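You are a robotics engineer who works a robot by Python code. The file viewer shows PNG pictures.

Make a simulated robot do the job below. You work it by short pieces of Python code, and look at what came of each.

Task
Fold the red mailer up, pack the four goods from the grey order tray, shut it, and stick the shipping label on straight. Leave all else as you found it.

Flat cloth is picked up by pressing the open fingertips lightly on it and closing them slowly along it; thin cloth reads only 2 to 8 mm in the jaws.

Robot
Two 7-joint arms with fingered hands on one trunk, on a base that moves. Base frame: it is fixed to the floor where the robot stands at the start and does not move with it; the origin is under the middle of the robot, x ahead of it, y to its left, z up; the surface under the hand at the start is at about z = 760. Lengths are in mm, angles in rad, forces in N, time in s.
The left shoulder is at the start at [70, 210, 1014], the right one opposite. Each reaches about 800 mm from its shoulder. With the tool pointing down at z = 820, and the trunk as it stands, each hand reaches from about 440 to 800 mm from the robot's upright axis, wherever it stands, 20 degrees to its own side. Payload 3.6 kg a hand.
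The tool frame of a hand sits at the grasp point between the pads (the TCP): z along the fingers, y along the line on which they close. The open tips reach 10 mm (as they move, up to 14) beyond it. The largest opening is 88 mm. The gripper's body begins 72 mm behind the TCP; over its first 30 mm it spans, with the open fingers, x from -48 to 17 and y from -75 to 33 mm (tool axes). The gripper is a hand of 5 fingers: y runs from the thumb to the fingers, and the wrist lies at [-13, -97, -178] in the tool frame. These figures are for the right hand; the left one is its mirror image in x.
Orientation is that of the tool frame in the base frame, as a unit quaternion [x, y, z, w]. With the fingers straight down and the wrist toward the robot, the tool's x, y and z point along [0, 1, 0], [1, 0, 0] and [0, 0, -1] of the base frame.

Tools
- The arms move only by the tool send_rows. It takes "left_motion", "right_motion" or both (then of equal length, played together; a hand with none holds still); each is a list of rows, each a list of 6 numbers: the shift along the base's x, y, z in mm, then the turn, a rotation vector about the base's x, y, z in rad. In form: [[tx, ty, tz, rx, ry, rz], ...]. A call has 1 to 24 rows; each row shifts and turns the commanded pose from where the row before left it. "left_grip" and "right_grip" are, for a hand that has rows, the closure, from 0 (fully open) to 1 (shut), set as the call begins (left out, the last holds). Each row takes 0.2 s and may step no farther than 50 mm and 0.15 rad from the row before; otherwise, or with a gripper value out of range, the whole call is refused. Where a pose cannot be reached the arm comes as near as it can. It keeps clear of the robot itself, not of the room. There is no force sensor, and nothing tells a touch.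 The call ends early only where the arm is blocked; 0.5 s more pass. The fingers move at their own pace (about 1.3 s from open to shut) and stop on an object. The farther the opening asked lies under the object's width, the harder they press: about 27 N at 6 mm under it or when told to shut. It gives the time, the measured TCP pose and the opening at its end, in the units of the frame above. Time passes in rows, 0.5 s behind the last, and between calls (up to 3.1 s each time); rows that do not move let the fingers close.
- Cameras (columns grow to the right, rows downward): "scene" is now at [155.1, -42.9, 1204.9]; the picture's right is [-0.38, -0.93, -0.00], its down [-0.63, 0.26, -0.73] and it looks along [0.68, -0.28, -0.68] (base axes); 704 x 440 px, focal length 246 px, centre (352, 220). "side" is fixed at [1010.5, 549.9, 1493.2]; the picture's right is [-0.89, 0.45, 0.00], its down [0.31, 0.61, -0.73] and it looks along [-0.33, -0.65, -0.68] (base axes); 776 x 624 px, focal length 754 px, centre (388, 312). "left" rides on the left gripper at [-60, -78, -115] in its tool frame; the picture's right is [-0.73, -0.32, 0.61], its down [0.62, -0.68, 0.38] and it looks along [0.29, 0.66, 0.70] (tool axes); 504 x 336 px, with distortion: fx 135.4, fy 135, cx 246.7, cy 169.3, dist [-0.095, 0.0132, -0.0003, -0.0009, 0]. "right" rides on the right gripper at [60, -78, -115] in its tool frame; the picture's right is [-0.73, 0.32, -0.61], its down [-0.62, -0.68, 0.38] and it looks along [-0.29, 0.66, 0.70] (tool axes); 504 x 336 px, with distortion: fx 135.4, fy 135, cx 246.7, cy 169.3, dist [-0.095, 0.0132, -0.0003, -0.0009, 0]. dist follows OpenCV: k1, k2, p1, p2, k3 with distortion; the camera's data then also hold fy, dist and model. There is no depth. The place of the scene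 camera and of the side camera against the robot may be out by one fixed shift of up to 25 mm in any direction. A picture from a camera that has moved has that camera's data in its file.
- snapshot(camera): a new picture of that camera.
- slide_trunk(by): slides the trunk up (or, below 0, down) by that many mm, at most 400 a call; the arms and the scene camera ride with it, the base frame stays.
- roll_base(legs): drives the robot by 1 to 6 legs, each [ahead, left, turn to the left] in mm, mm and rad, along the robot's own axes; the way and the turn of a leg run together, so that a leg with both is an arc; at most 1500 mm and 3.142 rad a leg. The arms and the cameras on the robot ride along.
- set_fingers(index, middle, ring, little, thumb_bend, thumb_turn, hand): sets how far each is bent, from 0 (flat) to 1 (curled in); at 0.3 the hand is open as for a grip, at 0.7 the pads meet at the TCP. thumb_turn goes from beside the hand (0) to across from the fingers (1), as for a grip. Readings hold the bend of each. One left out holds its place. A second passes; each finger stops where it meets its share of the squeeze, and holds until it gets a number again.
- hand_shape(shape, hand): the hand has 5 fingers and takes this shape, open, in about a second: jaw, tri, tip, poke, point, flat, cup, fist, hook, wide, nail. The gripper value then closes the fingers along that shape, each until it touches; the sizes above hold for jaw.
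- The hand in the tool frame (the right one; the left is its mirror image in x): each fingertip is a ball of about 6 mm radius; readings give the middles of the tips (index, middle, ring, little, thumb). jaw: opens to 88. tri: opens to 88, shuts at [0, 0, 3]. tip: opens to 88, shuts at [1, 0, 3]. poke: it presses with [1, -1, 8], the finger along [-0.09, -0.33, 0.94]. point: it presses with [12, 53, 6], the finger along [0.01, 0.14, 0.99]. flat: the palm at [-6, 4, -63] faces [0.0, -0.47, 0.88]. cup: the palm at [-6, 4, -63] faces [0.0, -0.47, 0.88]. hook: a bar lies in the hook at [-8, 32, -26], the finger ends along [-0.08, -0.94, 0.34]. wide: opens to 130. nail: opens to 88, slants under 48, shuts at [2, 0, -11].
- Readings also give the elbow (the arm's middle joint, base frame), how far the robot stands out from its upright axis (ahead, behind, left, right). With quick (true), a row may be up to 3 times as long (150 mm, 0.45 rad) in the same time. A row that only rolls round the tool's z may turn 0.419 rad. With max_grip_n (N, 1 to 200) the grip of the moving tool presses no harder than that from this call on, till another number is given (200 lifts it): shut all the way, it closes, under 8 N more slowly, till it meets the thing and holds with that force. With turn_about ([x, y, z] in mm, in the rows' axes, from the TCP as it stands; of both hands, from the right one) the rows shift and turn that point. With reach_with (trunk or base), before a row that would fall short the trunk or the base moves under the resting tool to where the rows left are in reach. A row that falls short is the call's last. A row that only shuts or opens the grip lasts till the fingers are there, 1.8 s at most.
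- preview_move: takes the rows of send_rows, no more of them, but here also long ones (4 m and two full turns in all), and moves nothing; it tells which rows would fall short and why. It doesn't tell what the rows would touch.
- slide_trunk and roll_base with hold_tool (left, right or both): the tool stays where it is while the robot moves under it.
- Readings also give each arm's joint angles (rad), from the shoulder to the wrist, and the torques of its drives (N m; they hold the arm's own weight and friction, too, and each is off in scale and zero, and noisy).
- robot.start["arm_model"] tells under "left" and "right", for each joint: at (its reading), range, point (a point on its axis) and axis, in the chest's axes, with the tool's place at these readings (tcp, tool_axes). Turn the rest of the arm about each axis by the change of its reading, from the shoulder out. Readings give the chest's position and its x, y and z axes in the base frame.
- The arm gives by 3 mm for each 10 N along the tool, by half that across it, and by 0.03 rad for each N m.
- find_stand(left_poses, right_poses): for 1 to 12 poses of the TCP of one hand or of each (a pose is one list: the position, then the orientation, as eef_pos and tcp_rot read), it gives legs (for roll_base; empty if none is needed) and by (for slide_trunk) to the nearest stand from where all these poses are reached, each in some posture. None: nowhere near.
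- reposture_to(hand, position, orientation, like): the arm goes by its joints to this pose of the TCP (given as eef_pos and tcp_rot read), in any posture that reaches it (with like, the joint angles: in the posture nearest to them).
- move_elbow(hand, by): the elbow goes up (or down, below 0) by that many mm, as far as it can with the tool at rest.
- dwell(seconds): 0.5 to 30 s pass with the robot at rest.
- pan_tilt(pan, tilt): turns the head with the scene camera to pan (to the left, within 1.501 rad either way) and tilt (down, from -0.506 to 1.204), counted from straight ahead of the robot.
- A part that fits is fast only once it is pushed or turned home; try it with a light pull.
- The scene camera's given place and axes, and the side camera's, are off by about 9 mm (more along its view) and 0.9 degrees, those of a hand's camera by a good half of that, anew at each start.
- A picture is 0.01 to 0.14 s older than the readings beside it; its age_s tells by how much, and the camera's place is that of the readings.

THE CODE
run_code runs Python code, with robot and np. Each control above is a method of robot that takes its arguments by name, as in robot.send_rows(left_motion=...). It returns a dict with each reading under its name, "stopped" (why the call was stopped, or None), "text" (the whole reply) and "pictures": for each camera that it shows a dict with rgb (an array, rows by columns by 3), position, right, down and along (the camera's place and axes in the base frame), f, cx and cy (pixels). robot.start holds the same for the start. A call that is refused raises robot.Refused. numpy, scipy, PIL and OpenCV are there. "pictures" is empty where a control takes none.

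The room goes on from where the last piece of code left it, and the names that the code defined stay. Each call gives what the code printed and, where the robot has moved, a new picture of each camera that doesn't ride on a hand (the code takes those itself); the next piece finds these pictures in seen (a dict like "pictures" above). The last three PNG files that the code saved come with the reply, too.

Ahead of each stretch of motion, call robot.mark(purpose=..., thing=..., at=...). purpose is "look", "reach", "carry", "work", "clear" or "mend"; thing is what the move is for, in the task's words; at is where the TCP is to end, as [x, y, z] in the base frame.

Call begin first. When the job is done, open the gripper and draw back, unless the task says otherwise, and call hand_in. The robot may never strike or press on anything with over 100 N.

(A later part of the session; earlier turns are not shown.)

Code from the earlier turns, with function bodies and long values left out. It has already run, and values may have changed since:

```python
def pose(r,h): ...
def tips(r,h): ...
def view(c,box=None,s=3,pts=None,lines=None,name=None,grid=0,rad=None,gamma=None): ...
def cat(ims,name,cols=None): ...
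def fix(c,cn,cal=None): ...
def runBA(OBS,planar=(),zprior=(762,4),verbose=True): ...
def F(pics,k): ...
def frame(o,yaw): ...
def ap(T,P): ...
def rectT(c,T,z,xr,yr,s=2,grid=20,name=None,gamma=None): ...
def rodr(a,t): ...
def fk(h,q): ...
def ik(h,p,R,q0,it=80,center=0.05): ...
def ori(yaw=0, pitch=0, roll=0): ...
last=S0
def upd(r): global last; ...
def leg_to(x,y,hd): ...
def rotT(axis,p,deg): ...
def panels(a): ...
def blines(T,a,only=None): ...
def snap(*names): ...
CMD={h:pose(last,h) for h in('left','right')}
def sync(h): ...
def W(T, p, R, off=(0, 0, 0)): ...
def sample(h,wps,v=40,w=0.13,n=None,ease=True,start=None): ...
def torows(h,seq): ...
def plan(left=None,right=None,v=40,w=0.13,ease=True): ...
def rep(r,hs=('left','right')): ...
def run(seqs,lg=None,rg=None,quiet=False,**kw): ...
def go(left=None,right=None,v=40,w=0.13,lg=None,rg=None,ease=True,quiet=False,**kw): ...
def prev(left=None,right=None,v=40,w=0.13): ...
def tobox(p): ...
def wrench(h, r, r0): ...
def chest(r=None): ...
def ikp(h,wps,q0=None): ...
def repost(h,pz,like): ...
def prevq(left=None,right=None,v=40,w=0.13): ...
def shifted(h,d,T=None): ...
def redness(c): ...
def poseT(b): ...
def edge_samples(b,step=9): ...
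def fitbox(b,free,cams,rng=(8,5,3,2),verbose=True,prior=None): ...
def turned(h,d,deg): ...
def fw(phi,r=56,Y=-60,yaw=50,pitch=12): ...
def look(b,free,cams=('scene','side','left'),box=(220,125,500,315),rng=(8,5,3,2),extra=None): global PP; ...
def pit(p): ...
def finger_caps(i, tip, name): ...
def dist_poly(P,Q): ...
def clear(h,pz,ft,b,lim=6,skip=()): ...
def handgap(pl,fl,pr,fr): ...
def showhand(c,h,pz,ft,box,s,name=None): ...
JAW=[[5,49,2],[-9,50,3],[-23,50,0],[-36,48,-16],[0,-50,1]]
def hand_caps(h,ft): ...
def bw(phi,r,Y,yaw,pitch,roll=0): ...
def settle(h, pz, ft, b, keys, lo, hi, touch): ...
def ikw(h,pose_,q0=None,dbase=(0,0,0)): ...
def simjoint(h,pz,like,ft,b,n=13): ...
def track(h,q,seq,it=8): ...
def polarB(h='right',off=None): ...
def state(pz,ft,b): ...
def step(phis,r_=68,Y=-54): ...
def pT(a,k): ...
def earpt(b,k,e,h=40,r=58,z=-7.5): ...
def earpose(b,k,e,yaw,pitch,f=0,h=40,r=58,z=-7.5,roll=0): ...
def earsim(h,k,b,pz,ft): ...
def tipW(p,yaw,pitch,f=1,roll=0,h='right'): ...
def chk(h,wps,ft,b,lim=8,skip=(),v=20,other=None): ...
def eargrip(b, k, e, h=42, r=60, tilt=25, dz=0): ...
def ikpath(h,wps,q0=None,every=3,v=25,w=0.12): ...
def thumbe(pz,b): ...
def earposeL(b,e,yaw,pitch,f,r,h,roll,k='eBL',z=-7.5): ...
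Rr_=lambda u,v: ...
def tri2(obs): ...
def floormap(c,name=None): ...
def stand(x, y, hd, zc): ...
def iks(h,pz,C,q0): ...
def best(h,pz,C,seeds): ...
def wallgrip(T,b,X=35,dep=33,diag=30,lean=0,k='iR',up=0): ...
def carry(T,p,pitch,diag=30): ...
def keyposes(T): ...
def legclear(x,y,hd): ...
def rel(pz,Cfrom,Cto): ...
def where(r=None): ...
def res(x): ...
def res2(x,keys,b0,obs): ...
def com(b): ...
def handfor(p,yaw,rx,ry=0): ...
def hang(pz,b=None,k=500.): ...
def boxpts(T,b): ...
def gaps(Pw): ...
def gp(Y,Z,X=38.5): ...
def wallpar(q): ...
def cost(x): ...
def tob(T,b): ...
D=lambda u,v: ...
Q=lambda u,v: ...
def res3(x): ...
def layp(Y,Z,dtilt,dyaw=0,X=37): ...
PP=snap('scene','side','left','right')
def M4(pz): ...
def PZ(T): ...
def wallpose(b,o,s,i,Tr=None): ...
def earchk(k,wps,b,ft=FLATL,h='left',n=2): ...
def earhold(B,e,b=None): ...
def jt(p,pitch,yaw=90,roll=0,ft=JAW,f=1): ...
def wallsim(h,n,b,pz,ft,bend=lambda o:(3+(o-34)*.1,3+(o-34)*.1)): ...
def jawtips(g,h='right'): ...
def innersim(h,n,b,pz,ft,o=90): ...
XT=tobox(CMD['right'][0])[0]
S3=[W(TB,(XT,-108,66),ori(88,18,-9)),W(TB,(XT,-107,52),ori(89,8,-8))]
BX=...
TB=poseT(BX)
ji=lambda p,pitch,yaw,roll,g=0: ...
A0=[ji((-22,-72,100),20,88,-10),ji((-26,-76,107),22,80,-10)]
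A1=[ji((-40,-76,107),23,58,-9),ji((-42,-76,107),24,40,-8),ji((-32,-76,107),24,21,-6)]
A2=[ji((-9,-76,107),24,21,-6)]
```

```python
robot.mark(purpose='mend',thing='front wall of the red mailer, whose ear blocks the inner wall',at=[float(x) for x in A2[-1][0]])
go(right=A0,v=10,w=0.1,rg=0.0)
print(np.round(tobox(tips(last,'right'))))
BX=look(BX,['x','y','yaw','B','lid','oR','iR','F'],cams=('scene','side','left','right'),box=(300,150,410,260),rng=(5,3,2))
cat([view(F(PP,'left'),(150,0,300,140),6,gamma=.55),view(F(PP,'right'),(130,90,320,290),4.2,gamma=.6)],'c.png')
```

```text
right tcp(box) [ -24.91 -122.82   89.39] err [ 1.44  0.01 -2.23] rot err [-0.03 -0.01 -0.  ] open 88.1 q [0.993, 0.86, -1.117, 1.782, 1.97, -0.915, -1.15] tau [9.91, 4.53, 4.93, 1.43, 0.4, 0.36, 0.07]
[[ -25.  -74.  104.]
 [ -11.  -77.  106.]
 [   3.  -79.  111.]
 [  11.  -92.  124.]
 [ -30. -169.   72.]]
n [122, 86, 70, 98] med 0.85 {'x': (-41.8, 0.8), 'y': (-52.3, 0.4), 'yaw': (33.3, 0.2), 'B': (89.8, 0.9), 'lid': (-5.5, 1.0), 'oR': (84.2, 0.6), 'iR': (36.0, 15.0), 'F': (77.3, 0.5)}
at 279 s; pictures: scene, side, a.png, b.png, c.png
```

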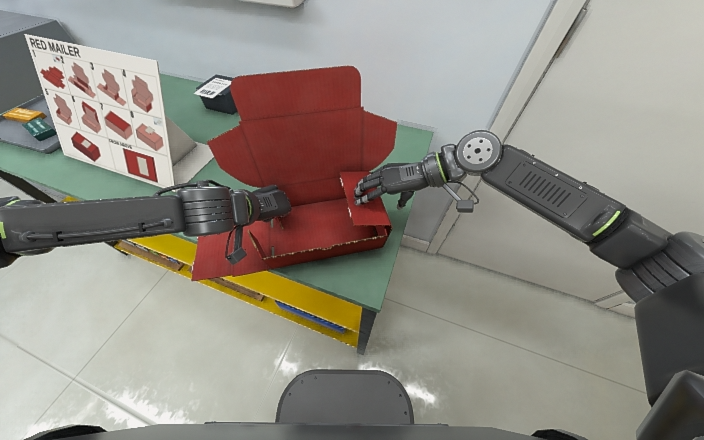

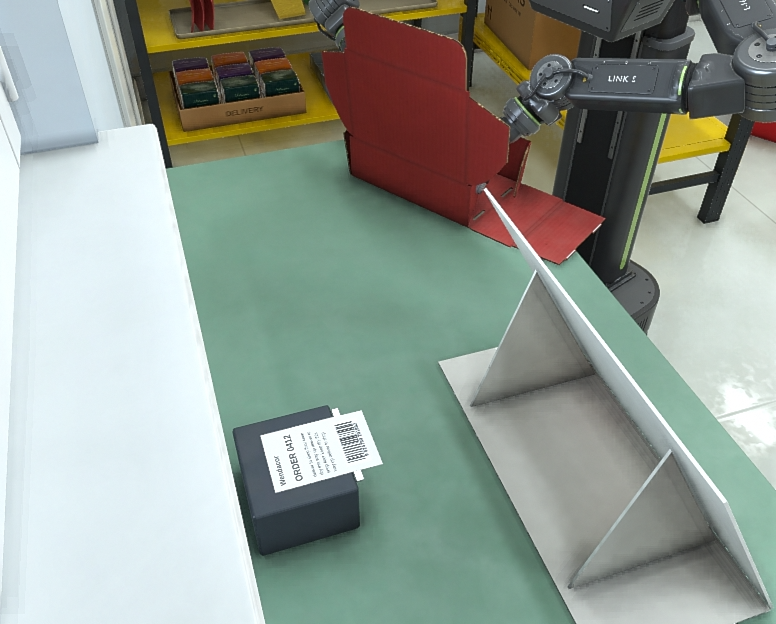

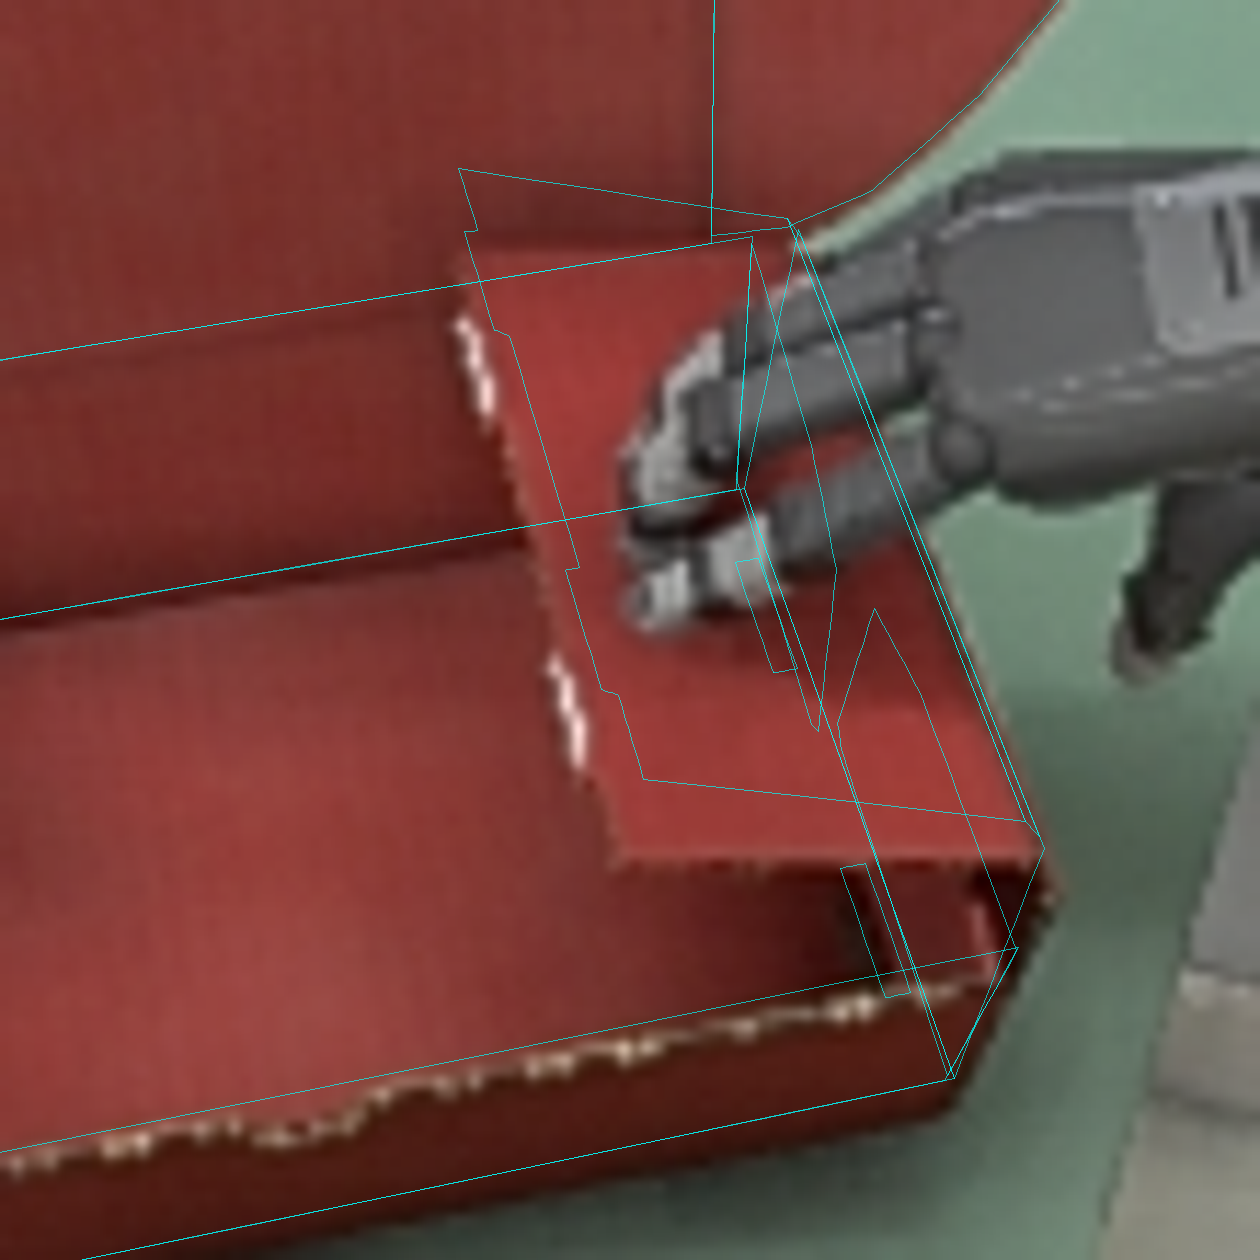

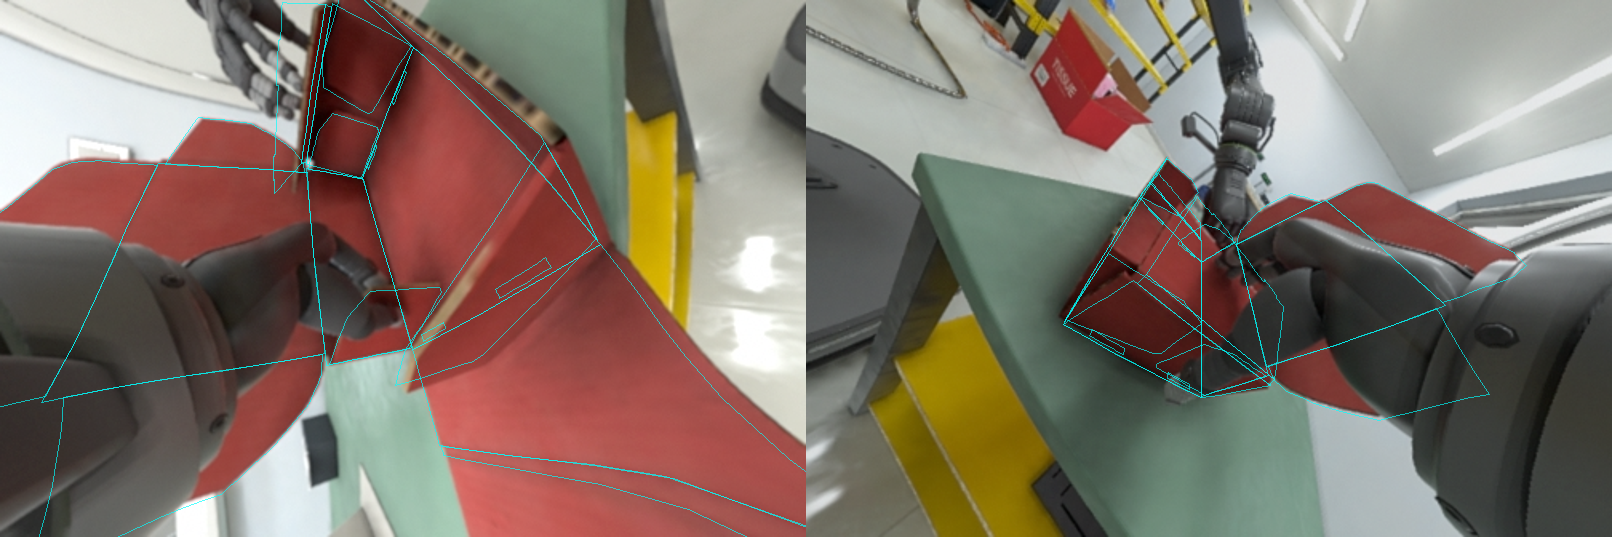

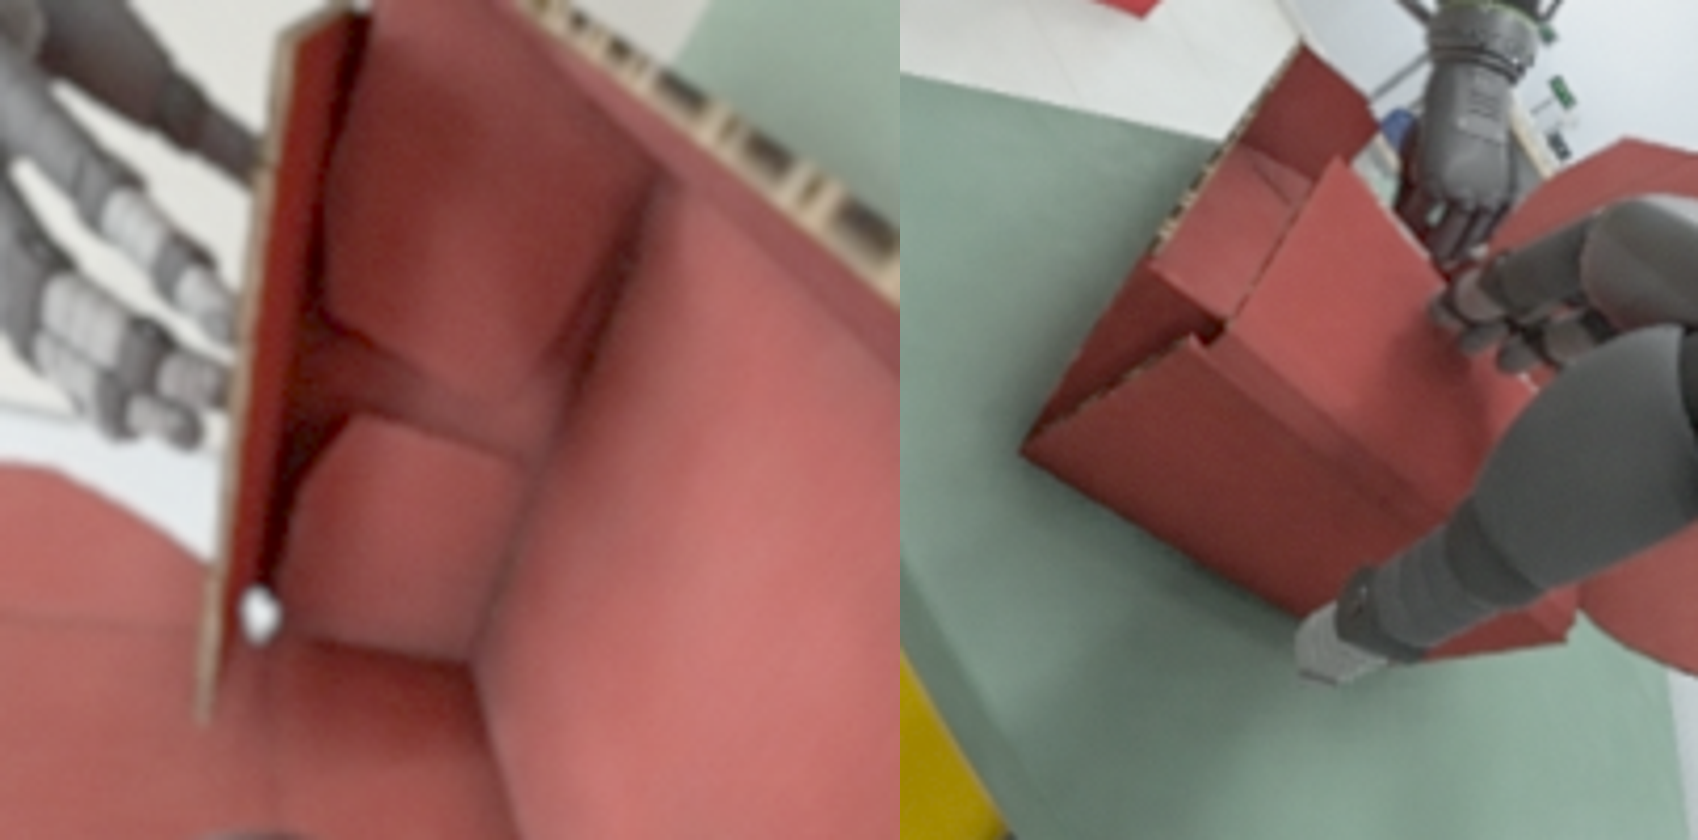

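```python
cams=[F(PP,k) for k in('scene','side','left','right')]
BX.update(x=-47.5,y=-53.5,yaw=32.8,F=79,B=86,lid=-1.5,oR=81,sR=44,iR=44,eFR=88,eBR=88)
BX=fitbox(BX,['x','y','yaw','B','lid','oR','iR','F'],cams,rng=(3,2,2)); TB=poseT(BX); sync('right')
L=blines(TB,BX); view(F(PP,'scene'),(300,150,410,260),10,lines=L,gamma=.8,name='a.png')
print(np.round(tobox(tips(last,'right')),1)); RT=np.array(last['right_fingertips'])
P0=tobox(tips(last,'right'))[0]; Pv=(P0[0],-67,97)
jr=lambda p,pitch,yaw,roll: W(TB,p,ori(yaw,pitch,roll),RT[0])
B0=[jr(Pv,16,70,-9),jr(Pv,4,50,-8),jr(Pv,3,32,-7),jr(Pv,14,22,-6),jr(Pv,22,22,-6)]
for pz in sample('right',B0,15,0.12,ease=False): print(np.round(tobox(pz[0])),'thumb',np.round(tobox(pz[0]+pz[1]@RT[4])),innersim('right','R',BX,pz,RT,o=86))
q=ikpath('right',B0,every=3); print(prevq(right=B0))
```

```text
n [126, 90, 97, 86] med 0.77 {'x': (-50.5, 0.4), 'y': (-53.8, 0.4), 'yaw': (31.7, 0.1), 'B': (82.0, 1.0), 'lid': (3.2, 1.4), 'oR': (80.7, 0.7), 'iR': (47.8, 0.9), 'F': (83.8, 0.6)}
[[ -20.5  -77.5  103.9]
 [  -5.9  -79.3  105.8]
 [   7.8  -81.3  111. ]
 [  15.8  -94.   124.4]
 [ -22.9 -171.9   72. ]]
[ -24. -121.   88.] thumb [ -34. -167.   72.] (np.float64(86.0), 'index', -20, 56, '')
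[ -30. -115.   86.] thumb [ -44. -161.   72.] (np.float64(88.0), 'index', -20, 60, '')
[ -35. -114.   89.] thumb [ -54. -158.   77.] (np.float64(88.0), 'index', -20, 61, '')
[ -39. -112.   91.] thumb [ -63. -155.   82.] (np.float64(88.0), 'index', -20, 61, '')
[ -44. -111.   94.] thumb [ -72. -151.   88.] (np.float64(88.0), 'index', -20, 61, '')
[ -49. -109.   96.] thumb [ -81. -146.   92.] (np.float64(88.0), 'index', -20, 60, 'oR:thumb 12 | sR:thumb 12')
[ -53. -105.   96.] thumb [ -89. -138.   93.] (np.float64(88.0), 'index', -20, 60, 'oR:thumb 9 | sR:thumb 9')
[ -57. -101.   97.] thumb [ -97. -130.   93.] (np.float64(88.0), 'index', -20, 60, 'F:thumb 10 | eFR:thumb 12')
[-60. -97.  95.] thumb [-103. -123.   90.] (np.float64(88.0), 'index', -20, 60, 'F:thumb 10 | eFR:thumb 11')
[-62. -94.  91.] thumb [-105. -116.   81.] (np.float64(88.0), 'index', -20, 60, 'F:thumb 8 | eFR:thumb 10')
[-63. -92.  86.] thumb [-106. -111.   72.] (np.float64(88.0), 'index', -20, 60, 'F:thumb 9')
[-61. -92.  81.] thumb [-103. -111.   62.] (np.float64(88.0), 'index', -20, 60, 'F:thumb 6 | eFR:thumb 11')
0 [ -24. -121.   88.] ep  0 mg 0.54 [ 0.93  0.86 -1.06  1.88  1.77 -0.88 -0.92] elb [-315. -421.  204.]
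3 [ -39. -112.   91.] ep  0 mg 0.41 [ 1.11  0.91 -1.27  2.1   1.28 -0.82 -0.17] elb [-309. -431.  236.]
6 [ -53. -105.   96.] ep  0 mg 0.28 [ 1.35  0.87 -1.52  2.24  0.94 -0.98  0.51] elb [-283. -425.  276.]
9 [-62. -94.  91.] ep  0 mg 0.15 [ 1.35  0.83 -1.63  2.36  0.56 -1.12  1.04] elb [-275. -419.  272.]
11 [-61. -92.  81.] ep  0 mg 0.10 [ 0.94  0.87 -1.38  2.41  0.18 -1.1   1.01] elb [-319. -420.  198.]
12 rows: every row is in reach
at 279 s; pictures: scene, side, a.png
```

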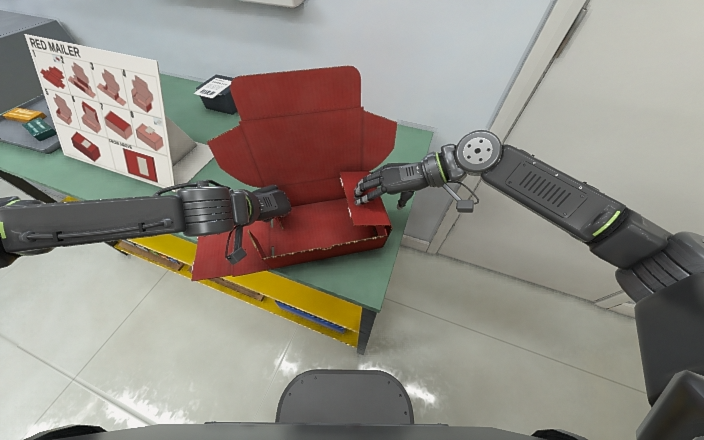

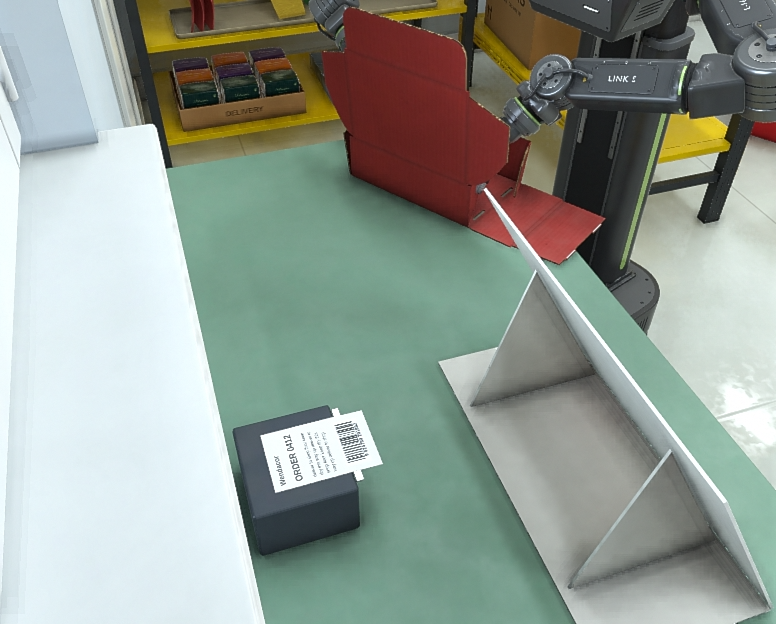

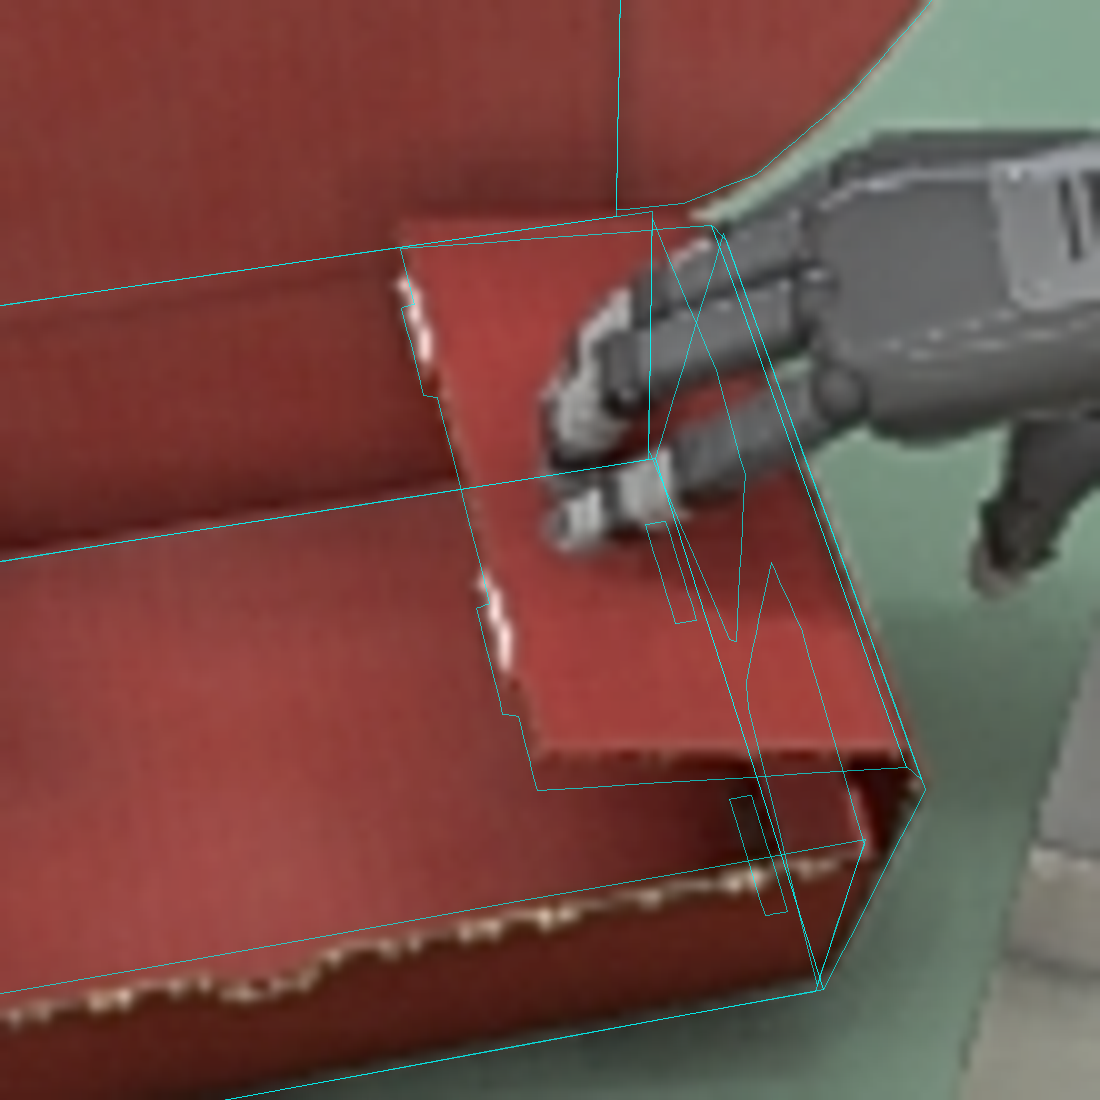

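```python
BX.update(x=-47.8,y=-53.4,yaw=32.7,F=79,B=86,lid=-1.5,oR=81,sR=44,iR=42,eFR=88,eBR=88); TB=poseT(BX)
L=blines(TB,BX)
view(F(PP,'scene'),(230,150,410,280),7,lines=L,gamma=.8,name='a.png',grid=10)
view(F(PP,'right'),(130,70,330,290),5,lines=L,gamma=.7,name='b.png',grid=20)
view(F(PP,'side'),(330,100,560,250),6,lines=L,gamma=.7,name='c.png',grid=20)
```

```text
at 279 s; pictures: a.png, b.png, c.png
```

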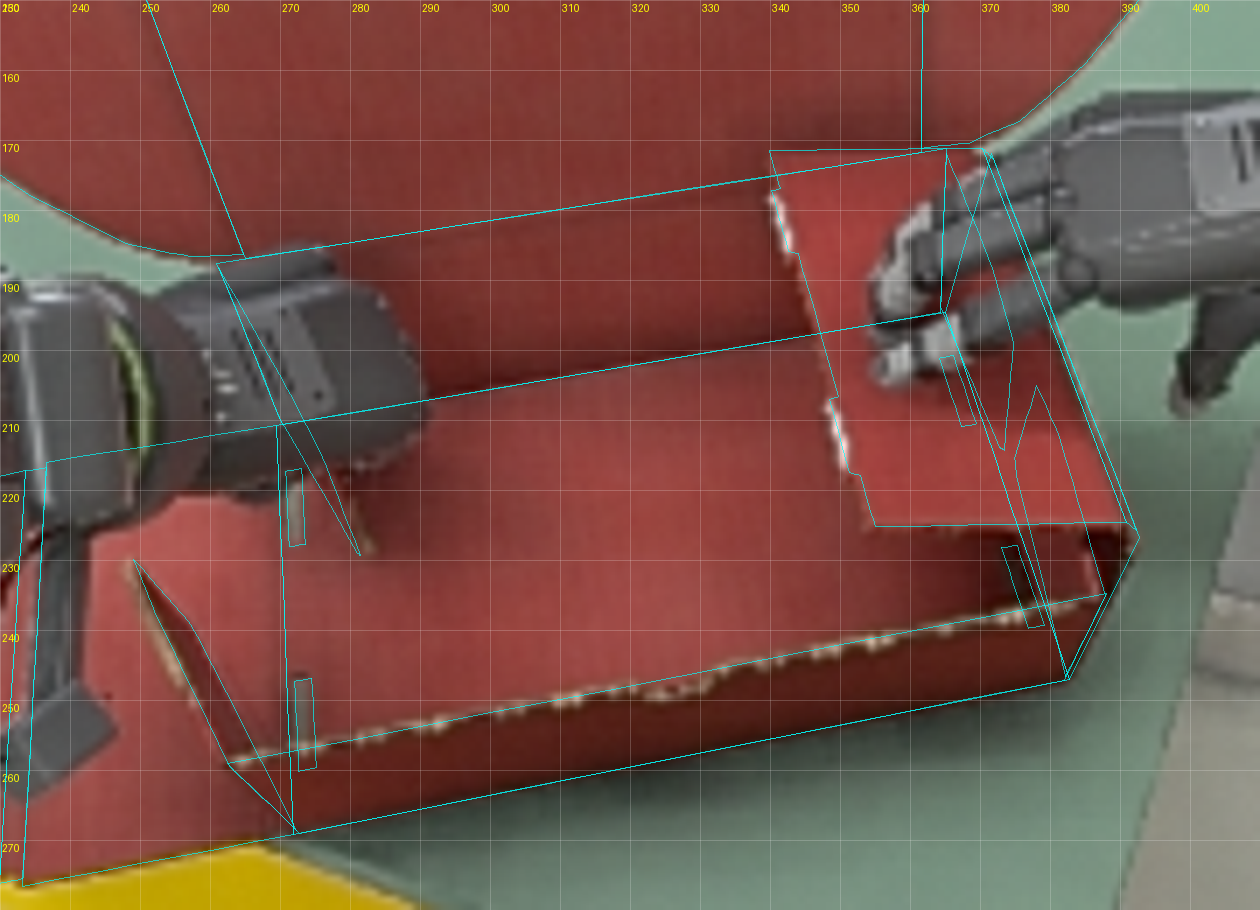

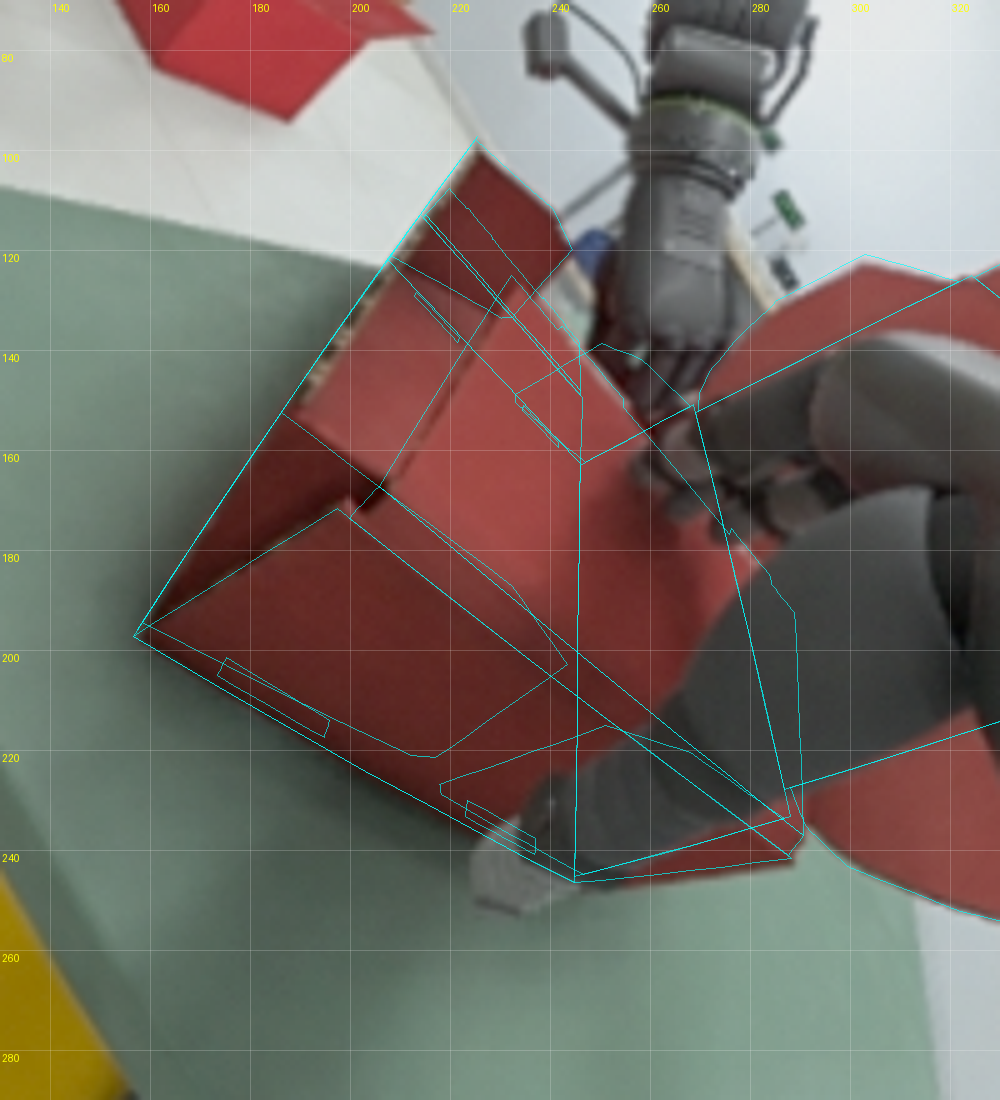

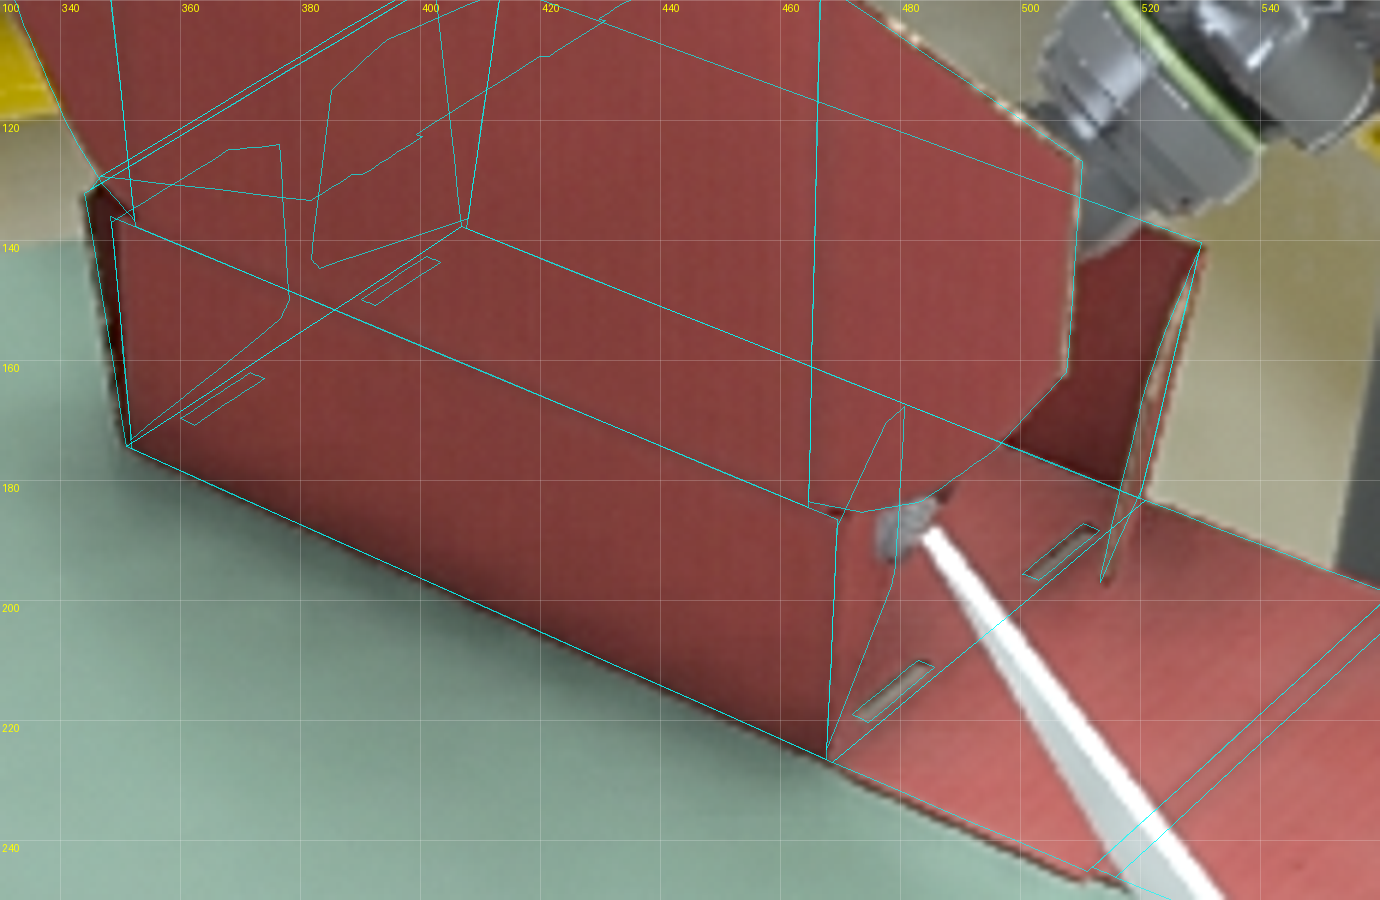

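```python
P0=tobox(tips(last,'right'))[0]; print(P0); Pv=(P0[0]-1,-67,97); Pw=(P0[0]-2,-67,97)
B0=[jr(Pv,16,70,-9),jr(Pv,4,50,-8),jr(Pw,3,32,-7),jr(Pw,13,22,-6),jr(Pw,22,22,-6)]
for pz in B0: print(np.round(tobox(pz[0]+pz[1]@RT[4])),clear('right',pz,RT,BX,lim=12,skip=('iR',)))
go(right=B0,v=15,w=0.12)
print(np.round(tobox(tips(last,'right')),1))
BX.update(oR=86,iR=45)
def show(b,sb=(230,150,410,280),lb=(150,0,400,200),rb=(100,60,360,300)):
    global PP
    PP=snap('scene','side','left','right'); L=blines(poseT(b),b)
    view(F(PP,'scene'),sb,1260/(sb[2]-sb[0]),lines=L,gamma=.8,name='a.png',grid=10)
    cat([view(F(PP,'left'),lb,800/(lb[2]-lb[0]),lines=L,gamma=.65),view(F(PP,'right'),rb,800/(rb[2]-rb[0]),lines=L,gamma=.65)],'b.png')
show(BX)
```

```text
[-24.28 -75.97 103.88]
[ -49. -161.   72.] 
[ -84. -147.   92.] oR:thumb 9 | sR:thumb 8
[-107. -125.   94.] F:thumb 12
[-113. -111.   76.] F:thumb 9
[-109. -111.   62.] F:thumb 7 | eFR:thumb 11
right tcp(box) [-67.71 -94.61  79.89] err [-0.68 -2.77 -0.64] rot err [ 0.  0. -0.] open 87.9 q [0.887, 0.89, -1.321, 2.423, 0.204, -1.079, 0.963] tau [7.39, 4.22, 4.02, 2.25, -0.44, 0.44, 0.07]
[[ -26.8  -71.1   95.6]
 [ -21.   -83.4   97.1]
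 [ -16.9  -96.2  100.6]
 [ -21.2 -110.   114.3]
 [-109.4 -113.3   61. ]]
at 282 s; pictures: scene, side, a.png, b.png
```

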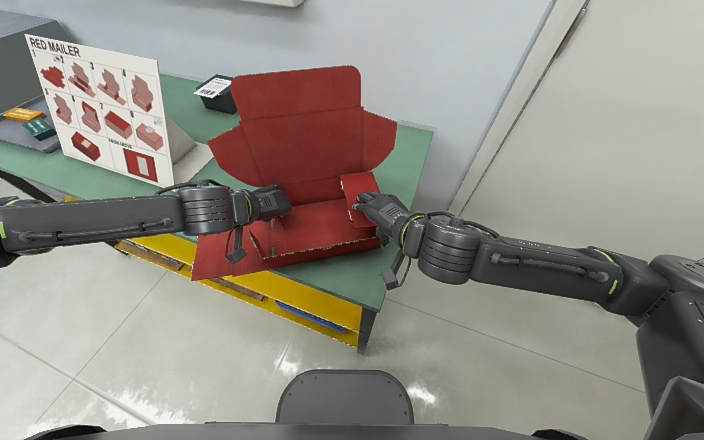

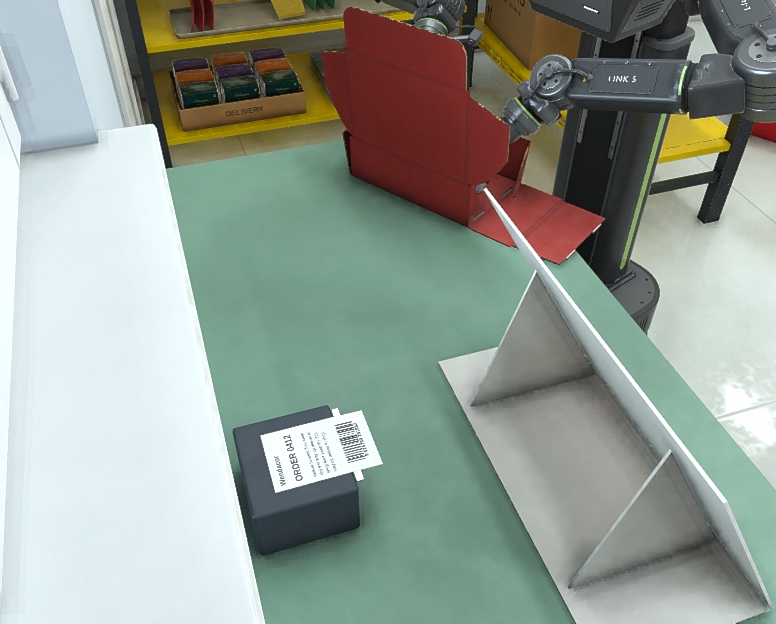

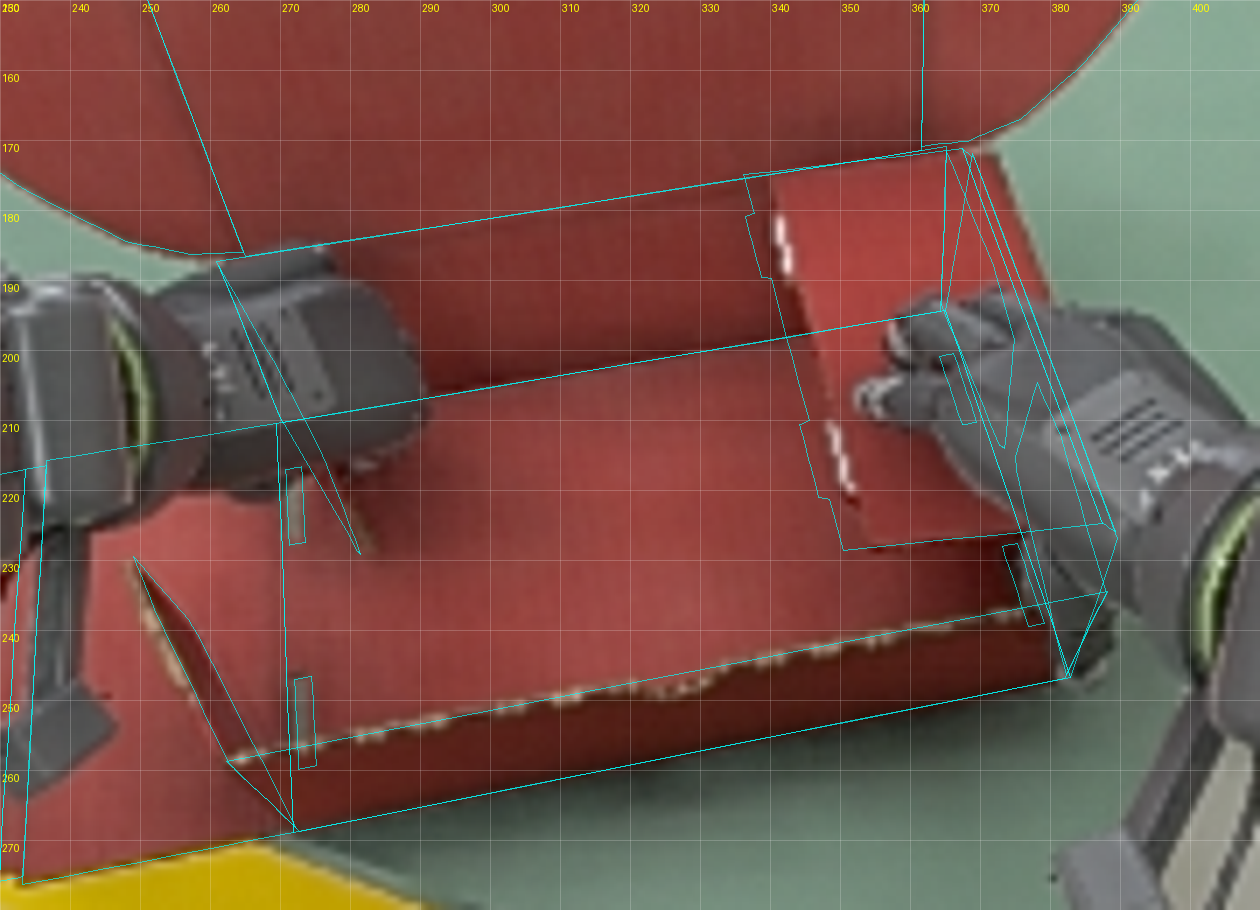

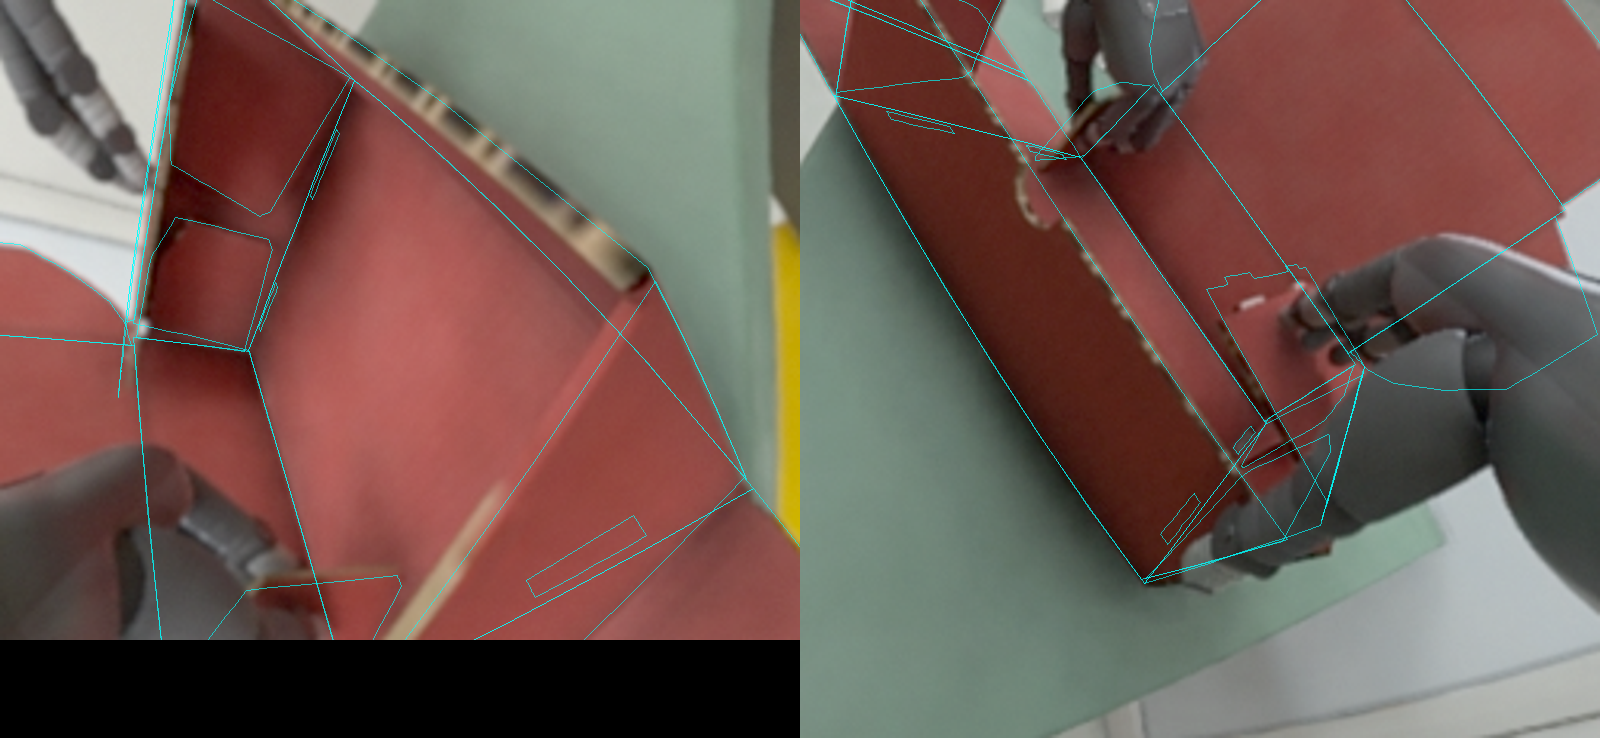

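```python
print(last['right_bend'])
upd(robot.set_fingers(thumb_bend=0.49,hand='right'))
print(last['right_bend'],np.round(tobox(tips(last,'right')),1)); rep(last)
BX.update(oR=80,iR=51,sR=46,F=88)
show(BX)
```

```text
[0.3, 0.3, 0.3, 0.33, 0.3, 0.97]
[0.3, 0.3, 0.3, 0.3, 0.53, 0.97] [[ -26.8  -71.1   96. ]
 [ -20.8  -83.6   96.8]
 [ -16.7  -96.4  100.4]
 [ -19.6 -111.1  115.8]
 [ -88.5  -99.    69. ]]
left tcp(box) [ 32.95 101.58  42.79] err [ 1.81  1.14 -0.55] rot err [0. 0. 0.] open 0.1 q [1.365, 1.014, -1.761, 2.21, 0.534, -0.876, 0.326] tau [9.36, 1.03, 5.47, 1.16, -0.05, -0.05, 0.05]
right tcp(box) [-67.57 -94.78  79.79] err [-0.54 -2.94 -0.74] rot err [-0.    0.01 -0.  ] open 58.2 q [0.887, 0.892, -1.319, 2.423, 0.206, -1.077, 0.962] tau [8.03, 3.63, 3.96, 2.01, -0.46, 0.4, 0.03]
at 284 s; pictures: scene, side, a.png, b.png
```

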